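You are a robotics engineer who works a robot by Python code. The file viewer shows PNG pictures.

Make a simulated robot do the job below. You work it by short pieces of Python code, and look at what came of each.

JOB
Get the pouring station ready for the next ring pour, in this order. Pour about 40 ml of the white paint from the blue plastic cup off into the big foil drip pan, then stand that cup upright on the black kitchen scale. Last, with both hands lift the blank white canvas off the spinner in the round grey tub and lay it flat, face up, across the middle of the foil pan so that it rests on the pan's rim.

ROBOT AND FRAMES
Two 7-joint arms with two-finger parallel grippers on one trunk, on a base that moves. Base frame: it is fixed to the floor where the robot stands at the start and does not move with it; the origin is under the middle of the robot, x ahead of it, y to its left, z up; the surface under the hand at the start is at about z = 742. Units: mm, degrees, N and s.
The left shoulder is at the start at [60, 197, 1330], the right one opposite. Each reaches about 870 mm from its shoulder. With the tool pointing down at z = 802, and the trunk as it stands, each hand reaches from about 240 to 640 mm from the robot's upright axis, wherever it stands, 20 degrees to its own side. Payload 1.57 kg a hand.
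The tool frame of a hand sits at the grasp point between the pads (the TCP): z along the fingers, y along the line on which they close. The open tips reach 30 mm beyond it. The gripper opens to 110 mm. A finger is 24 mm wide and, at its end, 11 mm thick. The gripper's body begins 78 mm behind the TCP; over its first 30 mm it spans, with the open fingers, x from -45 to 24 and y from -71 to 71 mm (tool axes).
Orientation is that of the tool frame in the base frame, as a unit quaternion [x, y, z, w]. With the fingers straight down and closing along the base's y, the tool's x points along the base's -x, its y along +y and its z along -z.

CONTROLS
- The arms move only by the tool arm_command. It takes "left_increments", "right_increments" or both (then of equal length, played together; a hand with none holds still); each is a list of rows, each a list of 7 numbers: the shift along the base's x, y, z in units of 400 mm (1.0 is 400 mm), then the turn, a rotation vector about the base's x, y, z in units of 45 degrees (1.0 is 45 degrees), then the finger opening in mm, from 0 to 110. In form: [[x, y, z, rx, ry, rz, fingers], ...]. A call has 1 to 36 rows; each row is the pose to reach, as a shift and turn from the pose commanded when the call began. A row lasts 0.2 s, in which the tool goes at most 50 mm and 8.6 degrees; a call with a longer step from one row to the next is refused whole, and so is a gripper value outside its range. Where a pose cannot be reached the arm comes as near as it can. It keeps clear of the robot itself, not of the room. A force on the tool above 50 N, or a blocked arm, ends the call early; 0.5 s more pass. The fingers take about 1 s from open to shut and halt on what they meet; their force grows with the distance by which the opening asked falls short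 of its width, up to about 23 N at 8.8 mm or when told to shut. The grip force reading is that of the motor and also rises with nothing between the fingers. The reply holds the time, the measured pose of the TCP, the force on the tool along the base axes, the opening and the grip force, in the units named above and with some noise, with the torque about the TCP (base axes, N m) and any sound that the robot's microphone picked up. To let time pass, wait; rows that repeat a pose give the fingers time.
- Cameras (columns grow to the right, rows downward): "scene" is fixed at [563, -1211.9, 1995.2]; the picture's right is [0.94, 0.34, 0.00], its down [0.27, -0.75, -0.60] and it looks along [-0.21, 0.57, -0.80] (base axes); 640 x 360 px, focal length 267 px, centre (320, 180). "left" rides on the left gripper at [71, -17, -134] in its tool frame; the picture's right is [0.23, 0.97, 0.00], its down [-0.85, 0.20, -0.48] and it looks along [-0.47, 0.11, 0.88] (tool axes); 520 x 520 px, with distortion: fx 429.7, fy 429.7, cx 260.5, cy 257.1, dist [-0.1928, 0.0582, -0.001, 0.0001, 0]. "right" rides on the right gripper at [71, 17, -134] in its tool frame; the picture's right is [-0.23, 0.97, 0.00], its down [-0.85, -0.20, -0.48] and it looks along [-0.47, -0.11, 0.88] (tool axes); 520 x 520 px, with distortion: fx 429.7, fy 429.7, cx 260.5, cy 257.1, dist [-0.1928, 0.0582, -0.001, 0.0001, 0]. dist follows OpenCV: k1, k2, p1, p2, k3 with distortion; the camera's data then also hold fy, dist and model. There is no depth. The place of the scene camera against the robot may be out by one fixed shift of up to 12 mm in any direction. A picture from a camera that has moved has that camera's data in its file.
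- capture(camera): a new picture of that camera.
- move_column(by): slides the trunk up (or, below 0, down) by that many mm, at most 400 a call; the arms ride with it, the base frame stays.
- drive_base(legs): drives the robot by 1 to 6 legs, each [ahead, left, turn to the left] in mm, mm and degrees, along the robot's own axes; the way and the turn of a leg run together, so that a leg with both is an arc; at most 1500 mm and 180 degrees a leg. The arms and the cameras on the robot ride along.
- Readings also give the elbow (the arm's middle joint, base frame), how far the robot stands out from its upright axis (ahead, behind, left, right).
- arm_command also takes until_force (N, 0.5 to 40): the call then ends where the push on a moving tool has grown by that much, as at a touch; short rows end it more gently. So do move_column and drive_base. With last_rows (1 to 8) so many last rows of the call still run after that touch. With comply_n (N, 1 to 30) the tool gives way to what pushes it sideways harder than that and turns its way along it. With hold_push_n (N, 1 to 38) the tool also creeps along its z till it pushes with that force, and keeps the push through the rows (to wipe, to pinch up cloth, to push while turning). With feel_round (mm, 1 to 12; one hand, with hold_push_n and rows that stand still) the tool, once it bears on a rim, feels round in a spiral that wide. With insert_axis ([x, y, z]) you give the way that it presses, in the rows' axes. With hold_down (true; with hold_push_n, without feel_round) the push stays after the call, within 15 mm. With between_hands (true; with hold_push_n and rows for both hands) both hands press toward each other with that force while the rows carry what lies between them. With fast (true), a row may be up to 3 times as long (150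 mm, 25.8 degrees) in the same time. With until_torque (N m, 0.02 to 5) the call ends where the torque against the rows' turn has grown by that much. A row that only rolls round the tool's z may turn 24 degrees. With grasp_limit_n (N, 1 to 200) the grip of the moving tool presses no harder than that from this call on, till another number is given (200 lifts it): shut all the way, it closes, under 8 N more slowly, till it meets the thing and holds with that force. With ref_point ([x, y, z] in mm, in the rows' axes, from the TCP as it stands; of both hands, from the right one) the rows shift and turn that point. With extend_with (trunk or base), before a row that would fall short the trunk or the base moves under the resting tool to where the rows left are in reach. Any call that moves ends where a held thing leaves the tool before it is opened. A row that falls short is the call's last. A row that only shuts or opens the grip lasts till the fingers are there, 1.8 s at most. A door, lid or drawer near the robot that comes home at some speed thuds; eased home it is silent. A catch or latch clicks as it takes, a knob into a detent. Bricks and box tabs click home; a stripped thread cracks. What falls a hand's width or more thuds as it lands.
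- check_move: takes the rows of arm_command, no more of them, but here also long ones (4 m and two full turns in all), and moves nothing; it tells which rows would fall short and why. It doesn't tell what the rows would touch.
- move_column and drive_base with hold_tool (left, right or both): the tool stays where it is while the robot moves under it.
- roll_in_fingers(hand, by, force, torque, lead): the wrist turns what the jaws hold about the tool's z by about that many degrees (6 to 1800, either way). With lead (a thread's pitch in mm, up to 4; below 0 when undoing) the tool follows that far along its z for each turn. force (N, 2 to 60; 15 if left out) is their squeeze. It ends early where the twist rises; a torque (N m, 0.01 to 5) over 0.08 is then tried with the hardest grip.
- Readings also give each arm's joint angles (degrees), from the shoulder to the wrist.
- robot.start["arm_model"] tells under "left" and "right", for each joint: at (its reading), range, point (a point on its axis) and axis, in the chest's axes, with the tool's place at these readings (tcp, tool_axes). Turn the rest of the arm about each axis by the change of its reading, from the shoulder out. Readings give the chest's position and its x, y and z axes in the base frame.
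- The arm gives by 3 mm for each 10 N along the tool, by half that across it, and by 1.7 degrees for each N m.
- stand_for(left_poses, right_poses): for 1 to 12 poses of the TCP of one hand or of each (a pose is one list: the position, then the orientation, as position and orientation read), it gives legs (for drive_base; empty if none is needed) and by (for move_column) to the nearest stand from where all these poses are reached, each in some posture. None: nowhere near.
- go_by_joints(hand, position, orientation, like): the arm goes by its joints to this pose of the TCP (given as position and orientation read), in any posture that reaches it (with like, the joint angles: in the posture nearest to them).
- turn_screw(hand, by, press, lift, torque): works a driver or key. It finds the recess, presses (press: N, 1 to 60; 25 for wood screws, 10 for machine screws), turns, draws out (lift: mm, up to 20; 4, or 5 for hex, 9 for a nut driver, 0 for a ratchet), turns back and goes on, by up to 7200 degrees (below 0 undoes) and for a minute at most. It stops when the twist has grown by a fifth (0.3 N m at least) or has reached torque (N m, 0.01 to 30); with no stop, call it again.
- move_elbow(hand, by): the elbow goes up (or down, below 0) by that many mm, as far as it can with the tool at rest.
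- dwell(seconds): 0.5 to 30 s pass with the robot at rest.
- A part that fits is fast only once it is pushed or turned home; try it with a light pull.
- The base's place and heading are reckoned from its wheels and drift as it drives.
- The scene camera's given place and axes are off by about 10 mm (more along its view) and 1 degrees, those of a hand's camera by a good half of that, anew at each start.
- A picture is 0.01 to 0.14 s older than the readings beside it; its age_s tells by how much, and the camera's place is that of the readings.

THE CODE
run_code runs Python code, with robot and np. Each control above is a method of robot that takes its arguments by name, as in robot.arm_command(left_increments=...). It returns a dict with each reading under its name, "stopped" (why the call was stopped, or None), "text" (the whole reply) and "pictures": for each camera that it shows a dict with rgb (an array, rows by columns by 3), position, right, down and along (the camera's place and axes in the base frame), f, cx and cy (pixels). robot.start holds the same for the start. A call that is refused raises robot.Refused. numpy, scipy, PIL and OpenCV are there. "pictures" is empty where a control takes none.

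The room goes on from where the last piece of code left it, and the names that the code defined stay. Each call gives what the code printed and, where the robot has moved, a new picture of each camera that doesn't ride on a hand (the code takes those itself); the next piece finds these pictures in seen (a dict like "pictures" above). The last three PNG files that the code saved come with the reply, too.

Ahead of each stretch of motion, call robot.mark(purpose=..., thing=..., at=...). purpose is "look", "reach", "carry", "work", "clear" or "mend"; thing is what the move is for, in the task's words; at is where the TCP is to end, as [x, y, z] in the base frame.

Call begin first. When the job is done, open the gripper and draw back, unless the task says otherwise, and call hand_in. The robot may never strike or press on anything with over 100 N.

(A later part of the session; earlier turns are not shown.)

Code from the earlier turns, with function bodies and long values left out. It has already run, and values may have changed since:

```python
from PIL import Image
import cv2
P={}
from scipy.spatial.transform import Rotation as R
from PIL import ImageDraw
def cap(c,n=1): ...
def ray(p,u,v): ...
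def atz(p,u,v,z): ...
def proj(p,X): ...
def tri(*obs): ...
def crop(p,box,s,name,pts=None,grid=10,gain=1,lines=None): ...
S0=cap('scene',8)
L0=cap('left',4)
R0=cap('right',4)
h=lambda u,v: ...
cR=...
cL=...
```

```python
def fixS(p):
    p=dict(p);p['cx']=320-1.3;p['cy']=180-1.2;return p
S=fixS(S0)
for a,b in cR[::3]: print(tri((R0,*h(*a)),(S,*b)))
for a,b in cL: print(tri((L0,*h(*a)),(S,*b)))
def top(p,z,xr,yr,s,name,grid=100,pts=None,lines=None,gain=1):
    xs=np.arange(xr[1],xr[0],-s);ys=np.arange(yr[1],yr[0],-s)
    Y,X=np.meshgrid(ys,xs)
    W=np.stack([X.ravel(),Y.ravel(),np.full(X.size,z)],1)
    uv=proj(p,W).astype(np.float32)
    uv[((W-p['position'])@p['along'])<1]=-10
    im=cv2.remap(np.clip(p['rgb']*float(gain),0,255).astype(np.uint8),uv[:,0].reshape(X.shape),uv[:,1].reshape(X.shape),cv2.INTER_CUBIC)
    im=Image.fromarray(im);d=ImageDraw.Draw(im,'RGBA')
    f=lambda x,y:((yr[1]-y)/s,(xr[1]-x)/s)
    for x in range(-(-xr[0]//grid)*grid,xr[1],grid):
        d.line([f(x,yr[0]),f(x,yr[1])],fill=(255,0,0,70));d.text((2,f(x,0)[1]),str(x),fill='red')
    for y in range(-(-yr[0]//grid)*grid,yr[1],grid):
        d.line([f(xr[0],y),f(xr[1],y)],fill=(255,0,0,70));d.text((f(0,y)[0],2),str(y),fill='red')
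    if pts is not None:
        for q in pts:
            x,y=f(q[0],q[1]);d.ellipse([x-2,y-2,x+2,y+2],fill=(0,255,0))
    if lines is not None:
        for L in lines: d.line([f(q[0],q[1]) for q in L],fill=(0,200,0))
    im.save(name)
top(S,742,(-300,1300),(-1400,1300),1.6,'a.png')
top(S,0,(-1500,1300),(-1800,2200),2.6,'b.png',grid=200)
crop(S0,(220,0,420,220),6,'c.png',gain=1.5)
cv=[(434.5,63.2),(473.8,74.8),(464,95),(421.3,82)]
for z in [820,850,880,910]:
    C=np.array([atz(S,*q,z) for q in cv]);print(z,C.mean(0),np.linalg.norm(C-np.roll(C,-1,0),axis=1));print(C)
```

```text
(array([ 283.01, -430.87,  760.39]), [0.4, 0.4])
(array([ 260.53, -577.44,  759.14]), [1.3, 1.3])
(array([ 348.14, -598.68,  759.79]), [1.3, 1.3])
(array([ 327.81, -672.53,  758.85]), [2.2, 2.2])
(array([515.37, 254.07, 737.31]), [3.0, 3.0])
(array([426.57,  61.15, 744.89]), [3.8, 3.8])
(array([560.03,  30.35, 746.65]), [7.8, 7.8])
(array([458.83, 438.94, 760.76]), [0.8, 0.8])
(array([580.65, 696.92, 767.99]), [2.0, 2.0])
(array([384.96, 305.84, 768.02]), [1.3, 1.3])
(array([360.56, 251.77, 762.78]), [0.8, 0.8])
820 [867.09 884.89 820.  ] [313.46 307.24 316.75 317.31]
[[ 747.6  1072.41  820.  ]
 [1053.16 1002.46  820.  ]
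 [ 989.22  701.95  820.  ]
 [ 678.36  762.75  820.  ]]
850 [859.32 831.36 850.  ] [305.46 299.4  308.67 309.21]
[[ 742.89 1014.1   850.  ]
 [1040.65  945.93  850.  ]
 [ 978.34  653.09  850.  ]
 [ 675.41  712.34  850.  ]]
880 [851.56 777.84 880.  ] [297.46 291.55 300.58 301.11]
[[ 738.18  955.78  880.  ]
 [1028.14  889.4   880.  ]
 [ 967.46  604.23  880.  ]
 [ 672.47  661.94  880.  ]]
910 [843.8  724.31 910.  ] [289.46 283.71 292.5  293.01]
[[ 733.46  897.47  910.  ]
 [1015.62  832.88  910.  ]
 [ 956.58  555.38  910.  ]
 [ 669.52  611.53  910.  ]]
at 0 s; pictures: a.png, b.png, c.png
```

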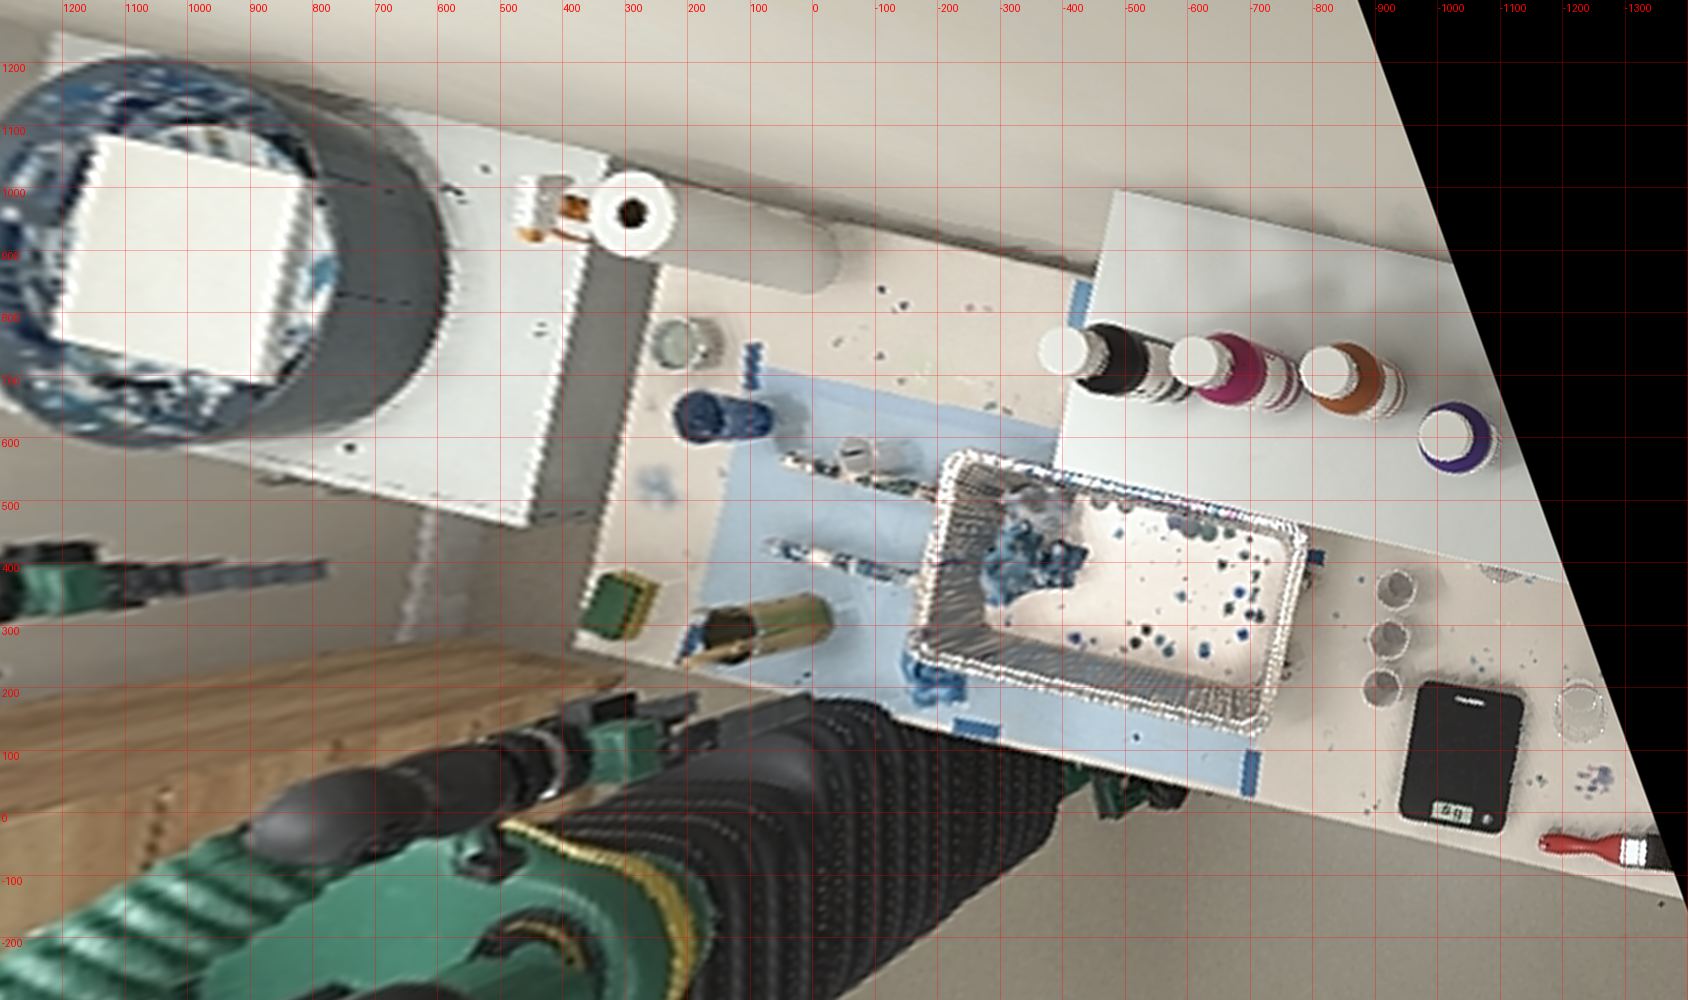

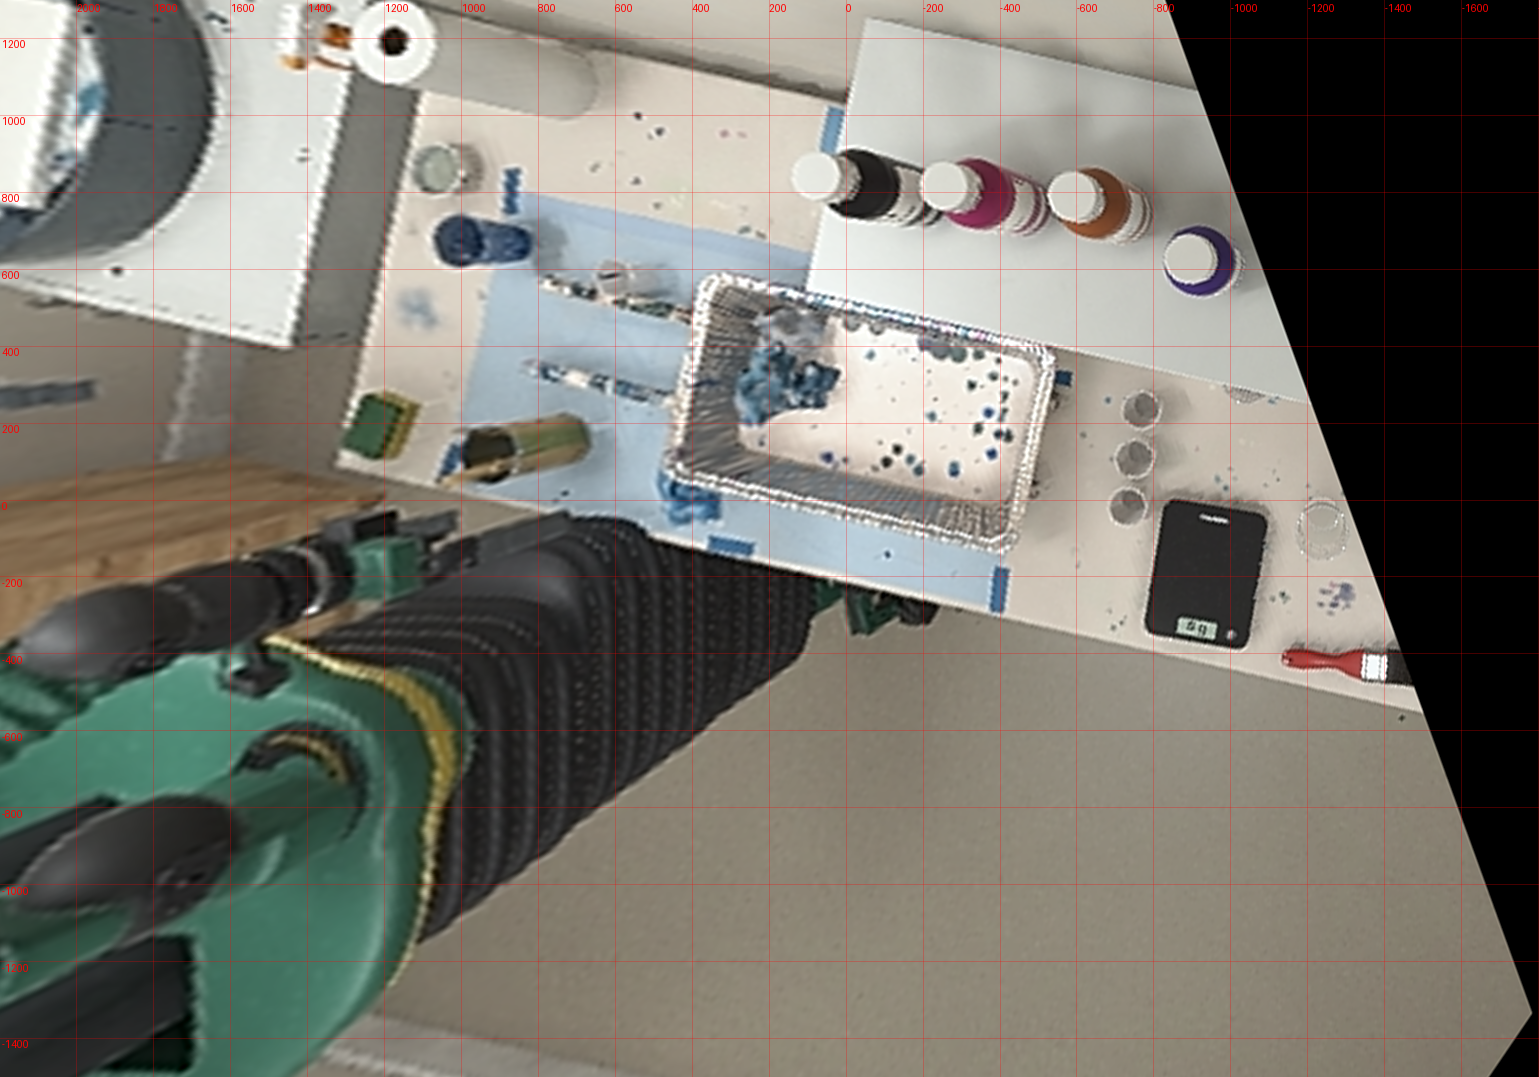

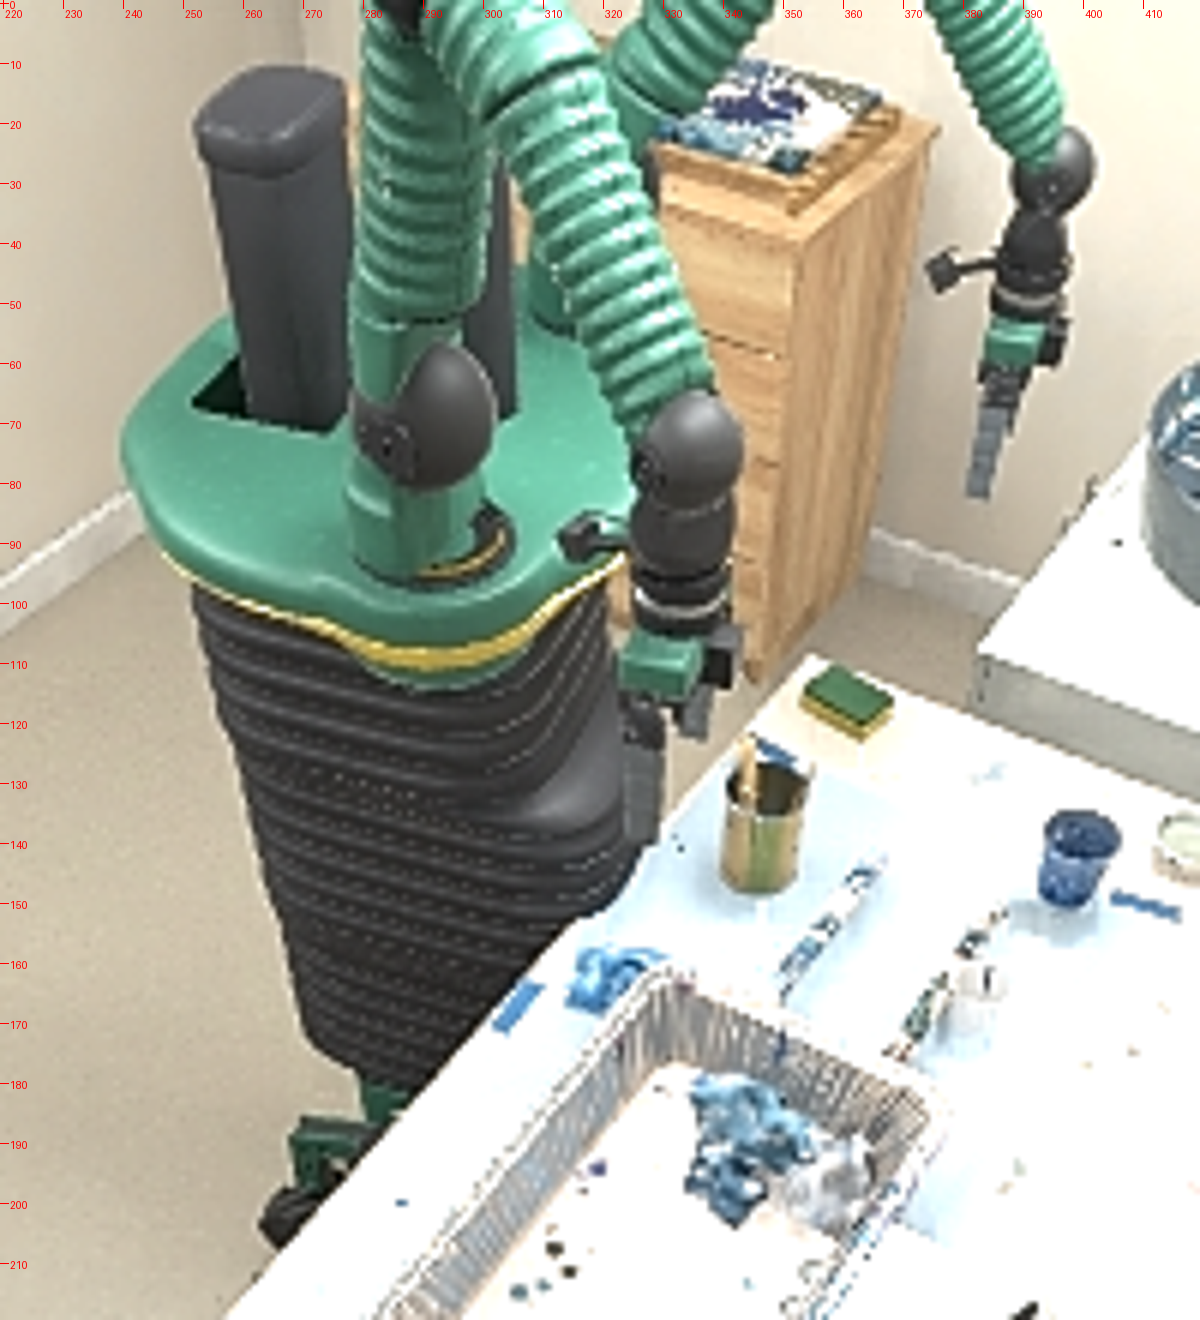

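```python
r=robot.capture(camera='right');print(r['text']);print([k for k in r])
r=robot.capture(camera='right');print(r['text'])
print([m for m in dir(robot) if not m.startswith('_')])
crop(R0,(0,30,400,330),4,'a.png',grid=20)
```

```text
taken
['stopped', 'text', 'taken', 'pictures']
taken
['Refused', 'start']
at 0 s; pictures: a.png
```

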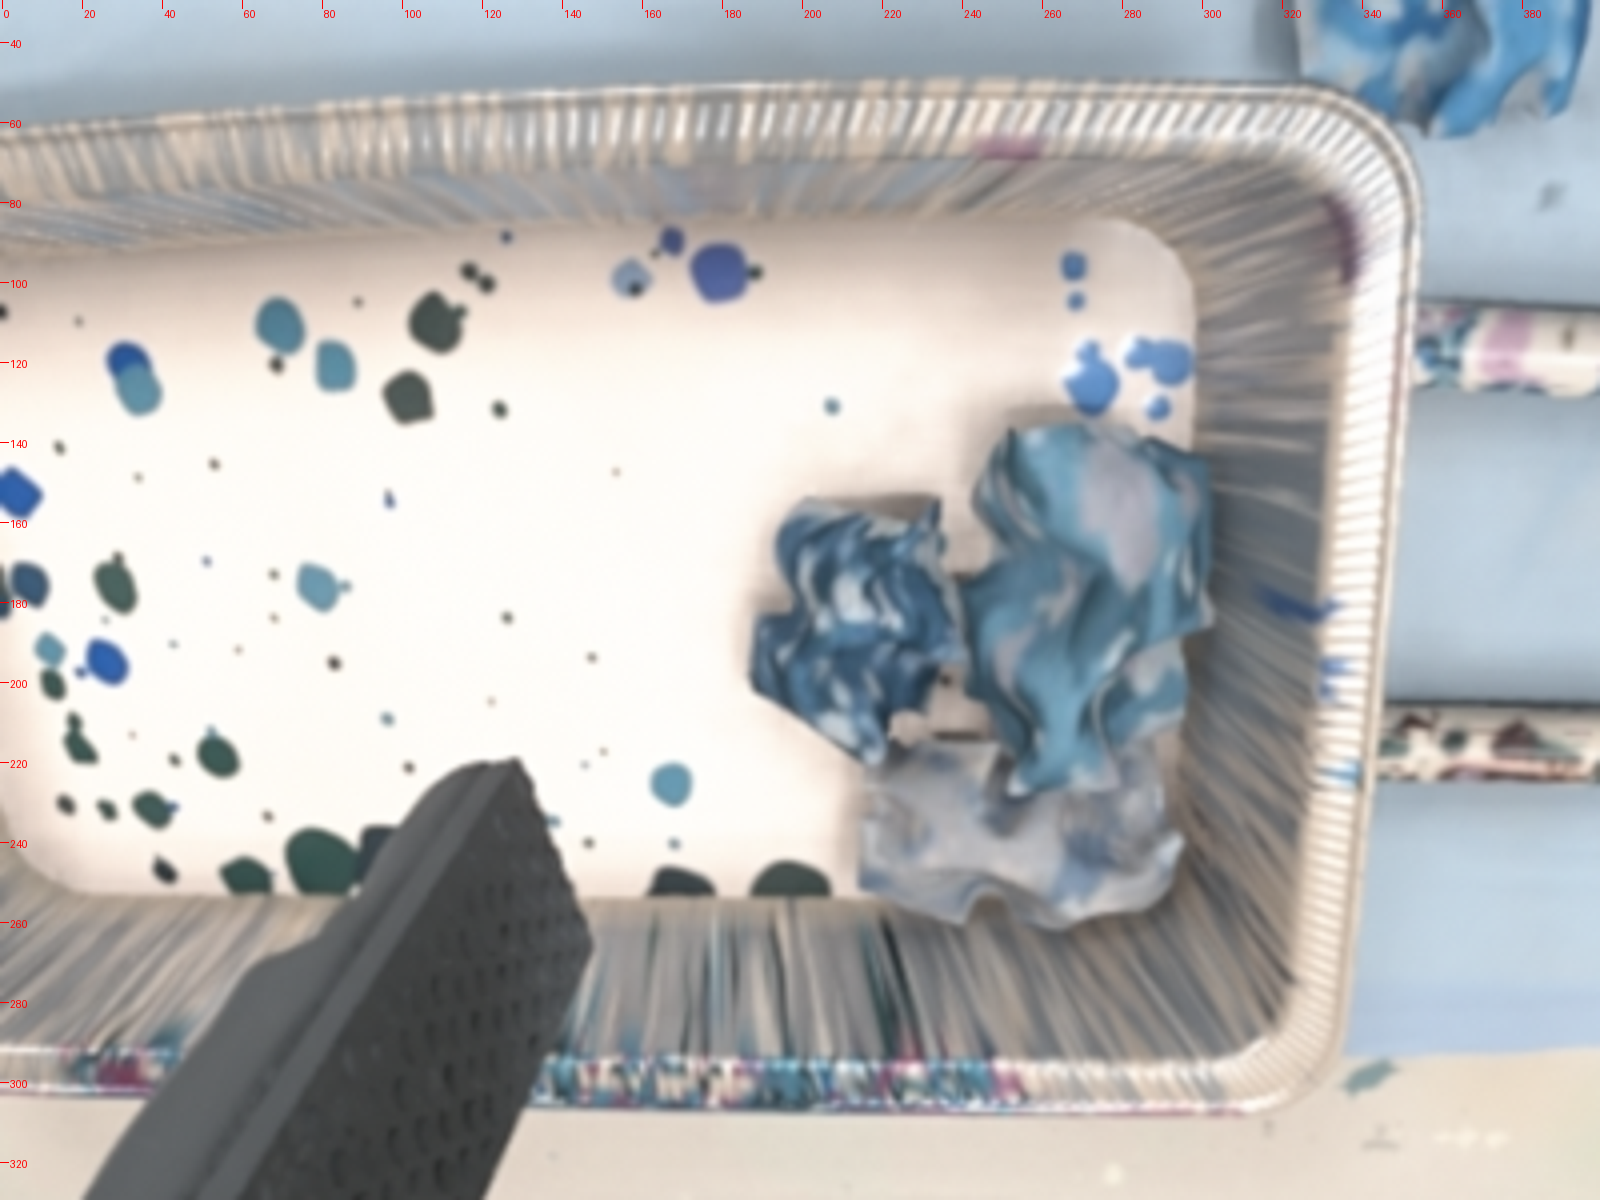

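```python
from scipy.optimize import least_squares
th=np.radians(-12.6);U=np.array([np.cos(th),np.sin(th),0]);V=np.array([-np.sin(th),np.cos(th),0]);Z=np.array([0,0,1.])
uv=lambda X:np.array([X@U,X@V,X[2]])
print(tri((R0,29,298),(S,339.7,244.5)),tri((R0,334,86),(S,333.3,162.3)))
for z in [830,840,850]:
    print(z,[uv(atz(R0,*q,z)) for q in [(0,61),(100,54),(280,49.5),(130,306),(30,303),(300,307),(352,140),(340,260),(120,71.5),(270,69),(170,294)]])
    print([uv(atz(S,*q,z)) for q in [(280,219),(316,175.5),(374,194),(334,257),(291,245),(318,262),(355,170.3)]])
AM=robot.start['arm_model']
def fk(hand,q,full=False):
    m=AM[hand];Rm=np.eye(3);t=np.zeros(3);pts=[]
    for i in range(7):
        a=np.array(m['axis'][i]);a=a/np.linalg.norm(a);p=np.array(m['point'][i])
        pts.append(Rm@p+t)
        Ri=R.from_rotvec(a*np.radians(q[i]-m['at'][i])).as_matrix()
        t=Rm@(p-Ri@p)+t;Rm=Rm@Ri
    o=(Rm@np.array(m['tcp'])+t,Rm@np.array(m['tool_axes']).T)
    return o+(np.array(pts),) if full else o
def ik(hand,p,Rt,q0,chest=(2.4,0,1327.3),hd=0):
    Rc=R.from_euler('z',hd,degrees=True).as_matrix()
    p=Rc.T@(np.array(p)-chest);Rt=Rc.T@Rt.as_matrix()
    rg=np.array(AM[hand]['range'])
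    def f(q):
        a,b=fk(hand,q);return np.r_[a-p,300*R.from_matrix(b@Rt.T).as_rotvec(),0.02*(q-q0)]
    s=least_squares(f,np.clip(q0,rg[:,0]+1.1,rg[:,1]-1.1),bounds=(rg[:,0]+1,rg[:,1]-1))
    return s.x,np.linalg.norm(s.fun[:6])
def ori(az,pitch,roll=0):
    # tool z at azimuth az, pitched down; roll 0: camera on top
    a,p=np.radians([az,pitch])
    z=np.array([np.cos(a)*np.cos(p),np.sin(a)*np.cos(p),-np.sin(p)]);x=np.array([np.cos(a)*np.sin(p),np.sin(a)*np.sin(p),np.cos(p)])
    return R.from_matrix(np.stack([x,np.cross(z,x),z],1))*R.from_euler('z',roll,degrees=True)
st=robot.start
q0=np.array(st['right_joint angles'])
for az in [10,30,45,60]:
  for j7 in [-160,160]:
    q=q0.copy();q[6]=j7
    print(az,j7,ik('right',[628,101,785],ori(az,35),q,chest=(2.4,0,1200)))
```

```text
(array([ 480.2 , -709.44,  836.53]), [3.0, 3.0]) (array([ 301.88, -249.87,  841.19]), [0.8, 0.8])
830 [array([ 306.86, -549.96,  830.  ]), array([ 309.23, -430.03,  830.  ]), array([ 311.82, -235.76,  830.  ]), array([ 637.23, -442.13,  830.  ]), array([ 633.98, -594.71,  830.  ]), array([ 639.77, -204.89,  830.  ]), array([ 409.74, -152.73,  830.  ]), array([ 566.22, -155.41,  830.  ]), array([ 329.23, -409.71,  830.  ]), array([ 332.06, -246.36,  830.  ]), array([ 617.02, -382.46,  830.  ])]
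[array([ 311.34, -625.53,  830.  ]), array([ 313.49, -302.96,  830.  ]), array([ 636.92, -242.67,  830.  ]), array([ 632.58, -648.18,  830.  ]), array([ 436.62, -705.75,  830.  ]), array([ 584.4 , -705.87,  830.  ]), array([ 477.91, -154.3 ,  830.  ])]
840 [array([ 306.65, -543.92,  840.  ]), array([ 308.98, -426.46,  840.  ]), array([ 311.51, -236.18,  840.  ]), array([ 630.21, -438.3 ,  840.  ]), array([ 627.04, -587.74,  840.  ]), array([ 632.71, -205.95,  840.  ]), array([ 407.42, -154.87,  840.  ]), array([ 560.67, -157.49,  840.  ]), array([ 328.56, -406.55,  840.  ]), array([ 331.34, -246.57,  840.  ]), array([ 610.42, -379.86,  840.  ])]
[array([ 315.65, -629.26,  840.  ]), array([ 317.79, -309.46,  840.  ]), array([ 638.44, -249.68,  840.  ]), array([ 634.13, -651.72,  840.  ]), array([ 439.86, -708.79,  840.  ]), array([ 586.37, -708.91,  840.  ]), array([ 480.79, -162.07,  840.  ])]
850 [array([ 306.45, -537.87,  850.  ]), array([ 308.73, -422.88,  850.  ]), array([ 311.2 , -236.61,  850.  ]), array([ 623.2 , -434.48,  850.  ]), array([ 620.09, -580.76,  850.  ]), array([ 625.64, -207.01,  850.  ]), array([ 405.09, -157.01,  850.  ]), array([ 555.12, -159.57,  850.  ]), array([ 327.9, -403.4,  850. ]), array([ 330.61, -246.78,  850.  ]), array([ 603.83, -377.27,  850.  ])]
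[array([ 319.97, -632.99,  850.  ]), array([ 322.08, -315.96,  850.  ]), array([ 639.95, -256.69,  850.  ]), array([ 635.69, -655.25,  850.  ]), array([ 443.09, -711.83,  850.  ]), array([ 588.33, -711.95,  850.  ]), array([ 483.67, -169.85,  850.  ])]
10 -160 (array([ -50.56,   86.47,  -21.44,   75.68,   35.66,  -27.72, -171.  ]), np.float64(0.024490417537962147))
10 160 (array([-38.82,  83.73,  -4.82,  75.68,  36.24, -34.89, 170.17]), np.float64(0.01985373037266989))
30 -160 (array([ -31.07,   82.64,   -5.81,   79.54,   -5.09,  -37.29, -171.  ]), np.float64(0.015459938146553855))
30 160 (array([-20.22,  82.9 ,   8.59,  79.55,  -3.65, -36.46, 171.  ]), np.float64(0.015595223512871164))
45 -160 (array([ -16.55,   83.71,    5.15,   75.85,  -35.4 ,  -34.81, -170.84]), np.float64(0.018027039618265444))
45 160 (array([ -5.3 ,  86.33,  21.03,  75.85, -34.71, -28.11, 171.  ]), np.float64(0.02305174580305616))
60 -160 (array([ -15.88,   86.82,   -1.33,   66.13,  -65.44,  -39.99, -148.76]), np.float64(0.03407528587519582))
60 160 (array([ 18.03, 106.57,  60.38,  66.14, -25.86,   5.36, 107.78]), np.float64(0.04196401164328361))
at 0 s; pictures: none, as the robot has not moved
```

```python
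g=dict(S0);g['rgb']=(255*(S0['rgb']/255.)**0.55).astype(np.uint8)
crop(g,(245,90,355,220),10,'a.png',lines=[proj(S,[172*U+v*V+742*Z for v in (-600,400)])])
for q in [(266,204),(272,187),(283,182),(345,113),(362,88),(351.5,39),(376,21)]:
    print(q,uv(atz(S,*q,0)),uv(atz(S,*q,50)),atz(S,*q,50))
print(uv(atz(S,385,103,0)),uv(atz(S,368,93,0)),uv(atz(S,240,88,0)),uv(atz(S,62,217,0)))
pose=lambda p,r:[float(x) for x in np.r_[p,r.as_quat()]]
print(robot.stand_for(right_poses=[pose([628,101,784],ori(35,32))])['text'])
print(robot.stand_for(right_poses=[pose([628,101,784],ori(35,32)),pose([92,-1040,805],ori(-70,32))])['text'])
```

```text
(266, 204) [-240.24 -264.26    0.  ] [-213.83 -284.2    50.  ] [-270.67 -230.71   50.  ]
(272, 187) [-310.31  -92.58    0.  ] [-282.14 -116.82   50.  ] [-300.83  -52.46   50.  ]
(283, 182) [-259.86    7.16    0.  ] [-232.95  -19.58   50.  ] [-231.61   31.71   50.  ]
(345, 113) [-256.55 1182.81    0.  ] [-229.72 1126.6    50.  ] [  21.57 1149.58   50.  ]
(362, 88) [-313.11 1724.89    0.  ] [-284.87 1655.1    50.  ] [  83.04 1677.39   50.  ]
(351.5, 39) [-1037.04  2791.49     0.  ] [-990.66 2694.97   50.  ] [-378.91 2846.17   50.  ]
(376, 21) [-988.51 3577.34    0.  ] [-943.34 3461.13   50.  ] [-165.6  3583.56   50.  ]
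[  56.47 1601.07    0.  ] [-202.71 1670.96    0.  ] [-1612.5    896.48    -0.  ] [-1612.7  -1291.99     0.  ]
legs: []
by: -200.0
legs: [[-75.0, -225.0, 0.0], [0.0, 0.0, 30.0]]
by: -300.0
at 0 s; pictures: scene, a.png
```

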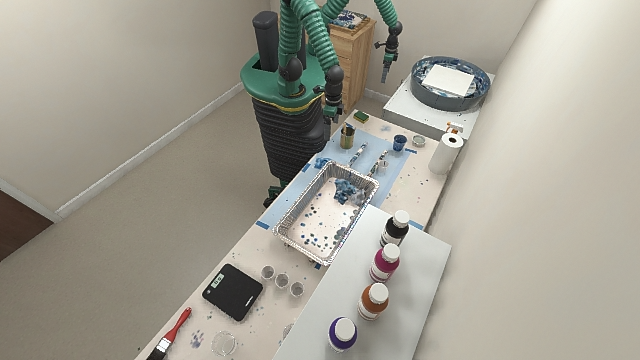

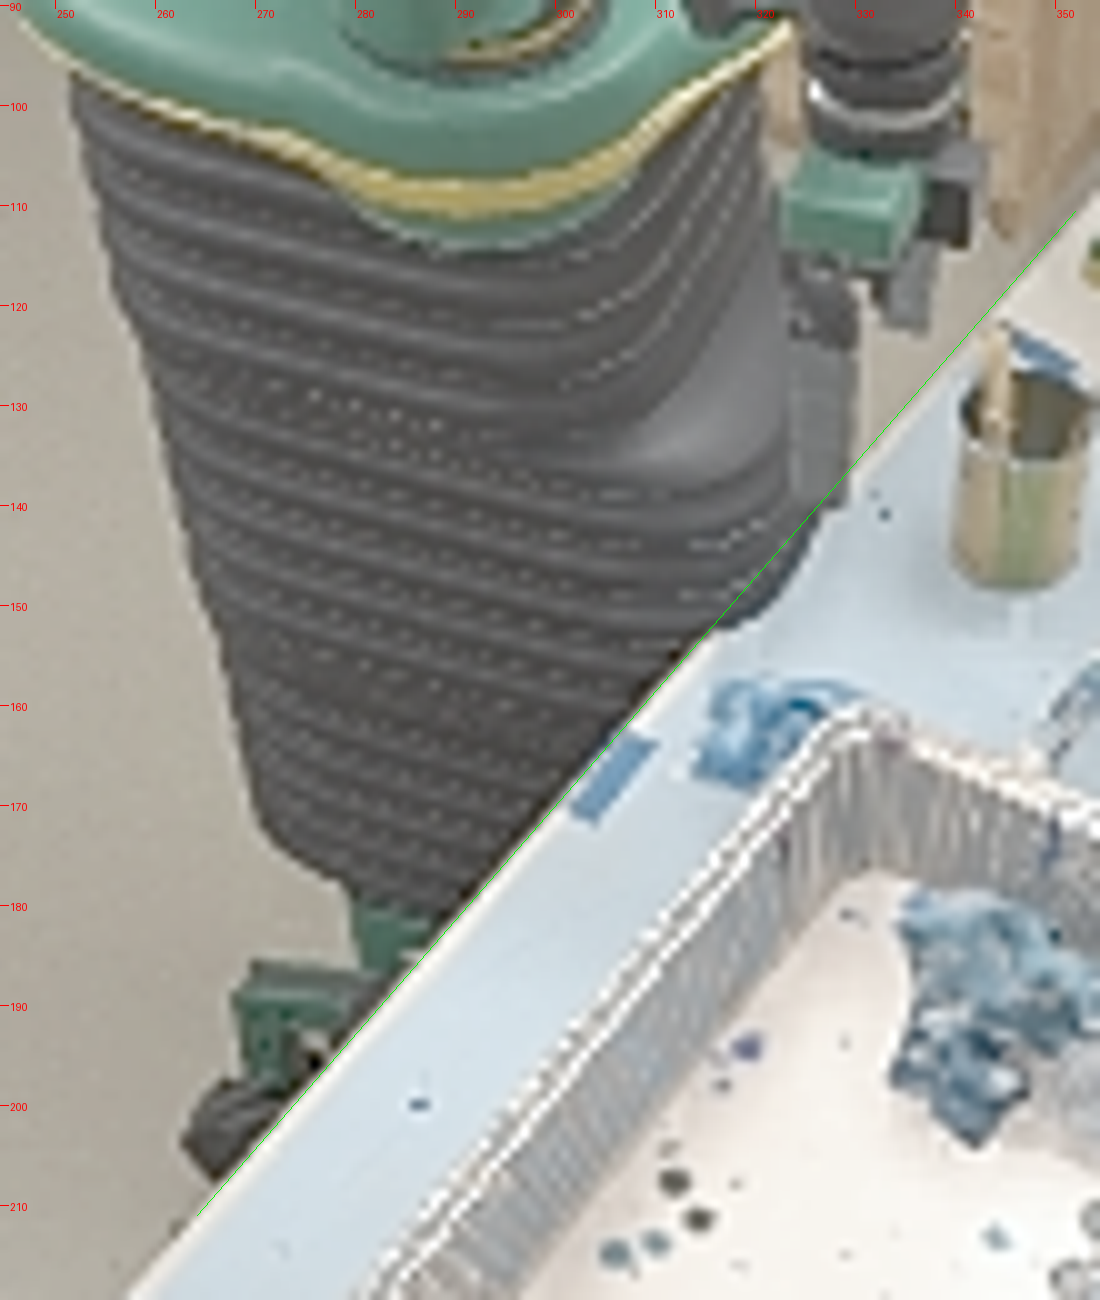

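```python
def cur(hand): return np.array(st[hand+'_position'],float),R.from_quat(st[hand+'_orientation'])
def rows(hand,poses,ref=None):
    p0,r0=ref or cur(hand)
    return [[float(x) for x in np.r_[(np.array(p)-p0)/400,np.degrees((r*r0.inv()).as_rotvec())/45,g]] for p,r,g in poses]
def steps(rw):
    a=np.array([[0]*7]+rw,float);rr=R.from_rotvec(np.radians(a[:,3:6]*45))
    return np.linalg.norm(np.diff(a[:,:3],axis=0),axis=1).max()*400,np.degrees((rr[1:]*rr[:-1].inv()).magnitude()).max()
def ease(n,a=0.3):
    t=np.arange(1,n+1)/n;v=1/(1-a)
    return np.where(t<a,v*t*t/(2*a),np.where(t>1-a,1-v*(1-t)**2/(2*a),v*(t-a/2)))
def bez(P,s):
    P=[np.array(p,float) for p in P]
    while len(P)>1:P=[a*(1-s)+b*s for a,b in zip(P,P[1:])]
    return P[0]
def slerp(a,b,s): return R.from_rotvec((b*a.inv()).as_rotvec()*s)*a
def show(r,hands=('left','right')):
    global st
    st=r
    print('stopped',r['stopped'],'t',r['time_s'],'base',r['robot x, y, heading'],'chest',r['chest position'])
    for hh in hands: print(hh,[r[hh+'_'+k] for k in ['position','orientation','force','wrist_torque','opening','finger_force','joint angles']])
    for k in r:
        if k not in robot.start: print(k,r[k])
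def sim(hand,poses,q,chest,hd=0,every=4):
    q=np.array(q,float)
    for i,(p,r,g) in enumerate(poses):
        q,e=ik(hand,p,r,q,chest,hd)
        if i%every==0 or i==len(poses)-1 or e>2: print(i,np.round(p),np.round(q),round(e,1))
    return q
CUP=np.array([628,101,784.]);AZ,PI=52,38
RG=ori(AZ,PI);zg=RG.apply([0,0,1])
pre=CUP-120*zg+[0,0,25]
p0,r0=cur('right');p0=p0-[0,0,130];ch=(2.4,0,1197)
way=[(bez([p0,p0+[100,130,0],pre-70*zg,pre],s),slerp(r0,RG,s),110) for s in ease(26,.25)]
print(steps(rows('right',way,(p0,r0))))
q=sim('right',way,q0,ch)
q=sim('right',[(CUP,RG,110)],q,ch)
POUR=472*U-490*V+880*Z;print(POUR)
RP=ori(-25,PI)
q=sim('right',[(bez([CUP,CUP+[0,0,260],POUR+[200,200,130],POUR],s),slerp(RG,RP,s),0) for s in ease(20)],q,ch)
print('roll');q2=sim('right',[(POUR,ori(-25,PI,-90*s),0) for s in ease(8)],q,ch)
```

```text
(np.float64(29.138222335178998), np.float64(6.854814564631406))
0 [ 306. -330. 1052.] [  6.   3. -23. 136.   2.  41. -30.] 0.0
4 [ 335. -292. 1049.] [  3.   9. -21. 131.  10.  46. -20.] 0.0
8 [ 398. -207. 1025.] [  0.  21. -15. 121.  30.  50.  -2.] 0.0
12 [ 462. -120.  984.] [ -1.  34.  -9. 114.  52.  47.  12.] 0.0
16 [518. -44. 937.] [  0.  46.   1. 109.  77.  39.  18.] 0.0
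20 [557.  10. 898.] [ -1.  57.   8. 106. 111.  35.  12.] 0.0
24 [569.  26. 883.] [ -3.  60.   9. 106. 128.  37.   8.] 0.0
25 [570.  26. 883.] [ -3.  60.   9. 106. 129.  37.   8.] 0.0
0 [628. 101. 784.] [-11.  84.  11.  72. 125.  28.  16.] 0.0
[ 353.74 -581.16  880.  ]
0 [628. 101. 789.] [-11.  83.  11.  73. 126.  28.  15.] 0.0
4 [623.  71. 881.] [-15.  64.   5.  95. 149.  31.   9.] 0.0
8 [ 583. -105.  972.] [ -8.  41.  -4. 124. 160.  38.   9.] 0.0
12 [ 496. -358.  963.] [ 17.  40. -16. 136. 146.  53.  14.] 0.0
16 [ 385. -547.  900.] [ 39.  57. -24. 125. 138.  64.  19.] 0.0
19 [ 354. -581.  880.] [ 44.  62. -25. 121. 138.  65.  20.] 0.0
roll
0 [ 354. -581.  880.] [ 43.  62. -26. 121. 138.  66.  17.] 0.0
4 [ 354. -581.  880.] [ 30.  70. -40. 121. 142.  75. -28.] 0.0
7 [ 354. -581.  880.] [ 23.  76. -46. 121. 146.  80. -50.] 0.0
at 0 s; pictures: none, as the robot has not moved
```

```python
robot.mark(purpose='reach',thing='blue plastic cup',at=[float(x) for x in CUP])
show(robot.move_column(by=-130))
L1=cap('left',2);R1=cap('right',2)
p0,r0=cur('right')
pre=CUP-125*zg+[0,0,45]
way=[(bez([p0,p0+[100,130,0],pre-70*zg,pre],s),slerp(r0,RG,s),110) for s in ease(24,.25)]
rw=rows('right',way);print(steps(rw))
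print(robot.check_move(right_increments=rw)['text'])
print(robot.check_move(right_increments=rows('right',way+[(CUP,RG,110)]))['text'])
print(st['stands out'])
```

```text
stopped None t 2.2 base [-2.3, 1.1, 0.2] chest [1.8, 1.4, 1198.6]
left [[437.0, 293.4, 986.1], [0.0, 1.0, 0.0, -0.002], [0.8, 0.6, 0.0], [0.0, 0.0, -0.02], 109.9, 0.0, [21.7, 28.0, 8.6, 115.8, -6.7, 36.6, -8.6]]
right [[303.8, -331.4, 1052.6], [-0.001, 1.0, 0.0, -0.001], [0.3, -0.2, -0.1], [0.02, 0.01, -0.04], 110.0, 0.1, [6.7, 2.6, -22.6, 136.9, 1.5, 40.7, -30.4]]
(np.float64(30.842143083453117), np.float64(7.426049111683989))
every row is in reach
every row is in reach
[487.0, 289.0, 365.0, 402.0]
at 2 s; pictures: scene
```

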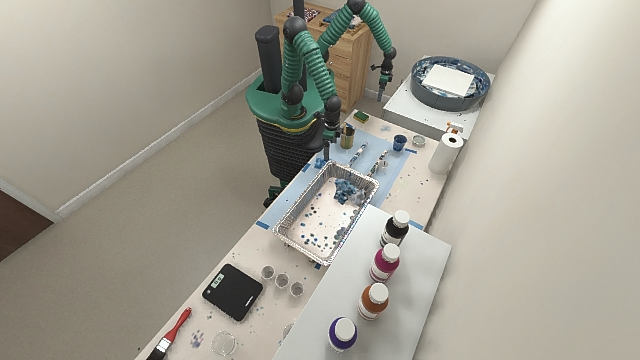

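```python
r=robot.arm_command(right_increments=rw);show(r,['right']);print(r['right_elbow'],list(r['pictures']))
R2=cap('right',4);L2=cap('left',2)
crop(R2,(0,0,520,520),2,'a.png',grid=20);crop(L2,(0,0,520,520),2,'b.png',grid=20)
```

```text
stopped None t 7.9 base [-2.3, 1.1, 0.2] chest [3.7, 2.0, 1198.9]
right [[565.6, 24.5, 906.9], [0.809, 0.394, 0.392, -0.191], [0.0, 0.0, 0.6], [0.0, -0.01, 0.0], 110.0, 0.1, [-2.5, 55.6, 9.1, 109.3, 127.9, 36.0, 9.2]]
right joints allow a turn about the tool's z of [220.0, -120.0]
[335.4, -180.9, 1345.1] []
at 8 s; pictures: scene, a.png, b.png
```

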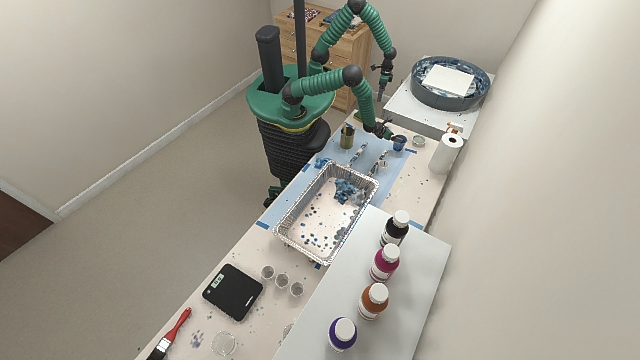

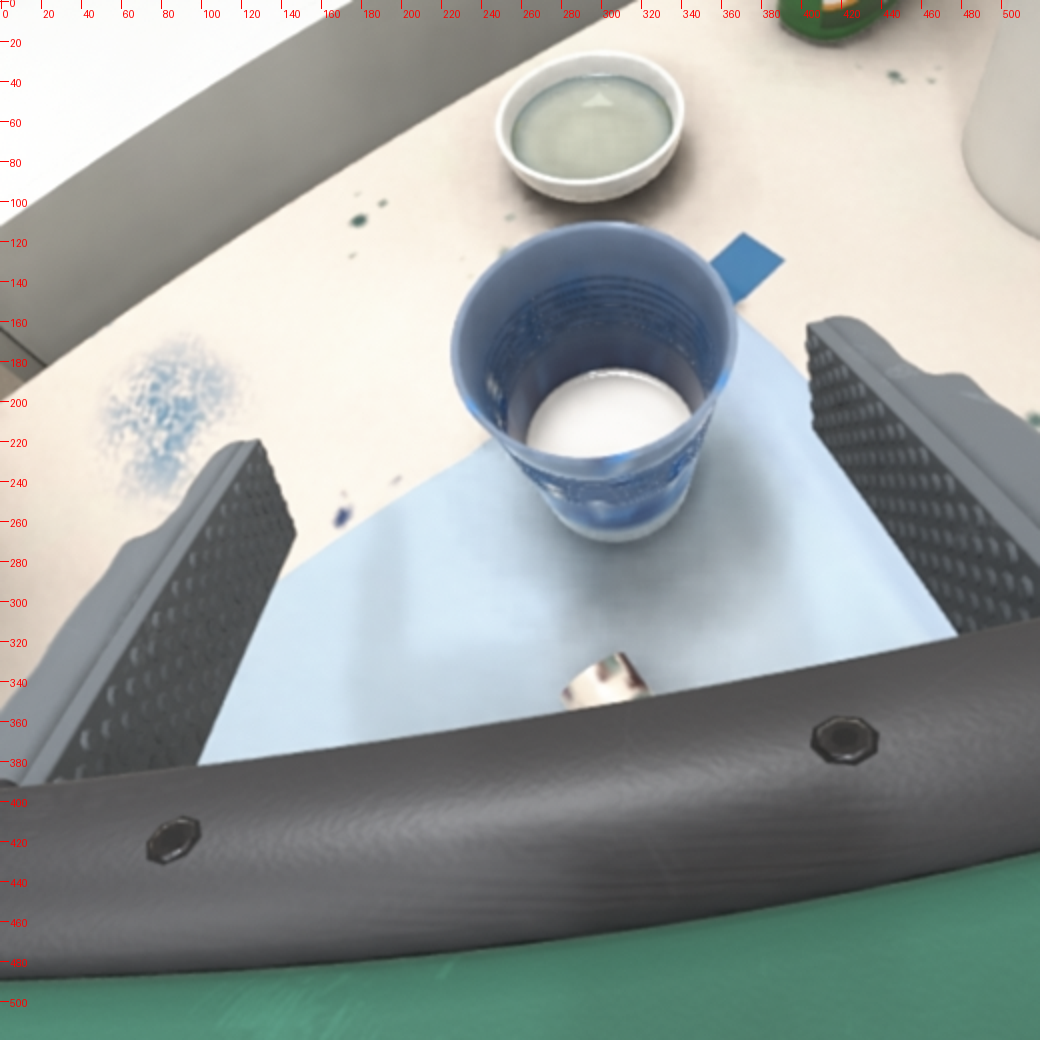

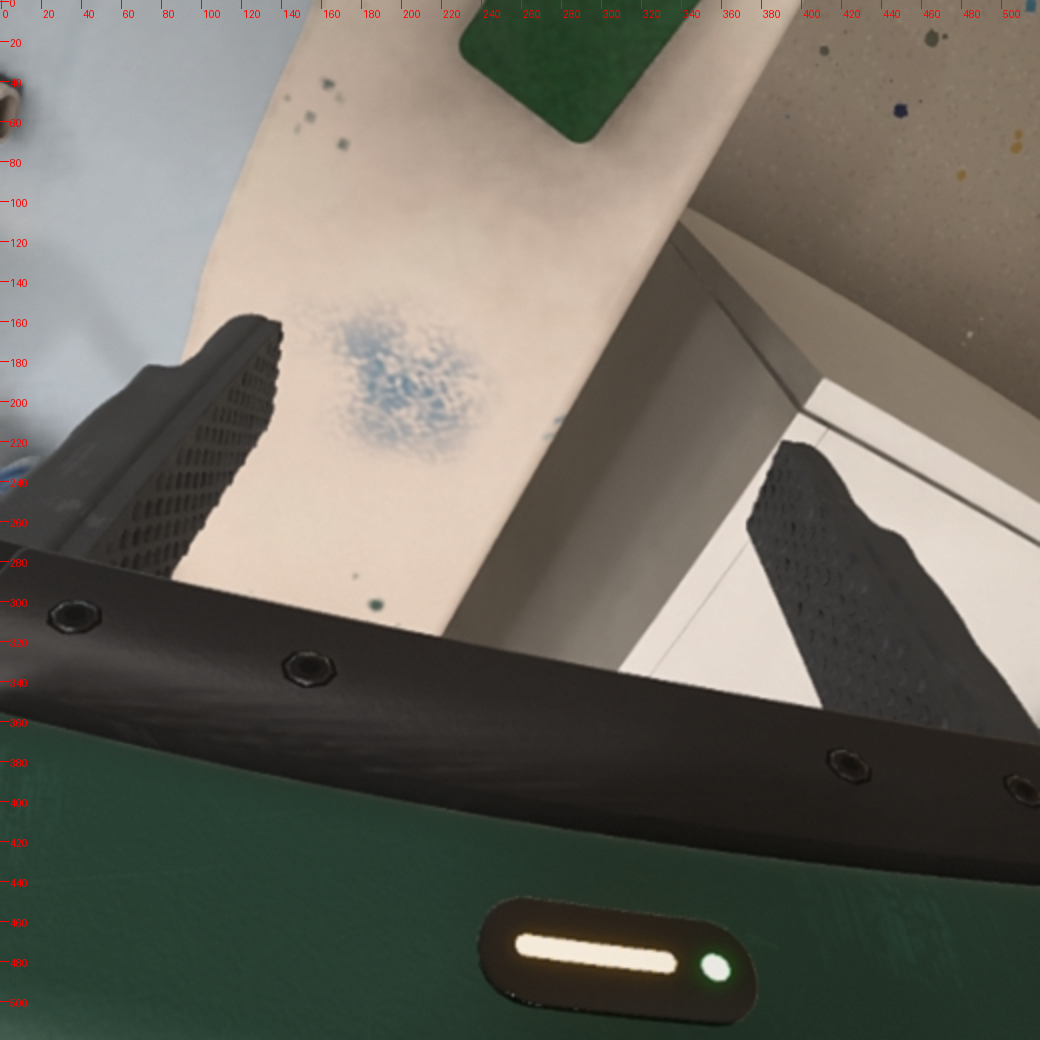

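```python
def mosaic(items,name,s=10,half=14,cols=5,gam=0.7):
    W=2*half*s;n=len(items);im=Image.new('RGB',(cols*W,-(-n//cols)*W))
    for i,(p,u,v) in enumerate(items):
        u,v=int(round(u)),int(round(v))
        a=(255*(p['rgb']/255.)**gam).astype(np.uint8)
        t=Image.fromarray(a).crop((u-half,v-half,u+half,v+half)).resize((W,W),Image.BICUBIC);d=ImageDraw.Draw(t)
        c=(half+.5)*s;d.ellipse([c-2,c-2,c+2,c+2],fill='red');d.text((3,3),f'{i}: {u},{v}',fill='red');d.rectangle([0,0,W,W],outline='yellow')
        im.paste(t,((i%cols)*W,(i//cols)*W))
    im.save(name)
mosaic([(R2,129,219),(R2,148,267),(R2,403,162),(R2,406,214),(R2,87,419),(R2,422,370),(L2,140,161),(L2,135,211),(L2,391,220),(L2,373,262),(L2,37,308),(L2,154,334),(L2,424,382),(L2,512,394)],'a.png')
crop(R2,(210,95,390,285),7,'b.png',grid=10)
crop(L0,(100,20,400,330),4,'c.png',grid=20)
```

```text
at 8 s; pictures: a.png, b.png, c.png
```

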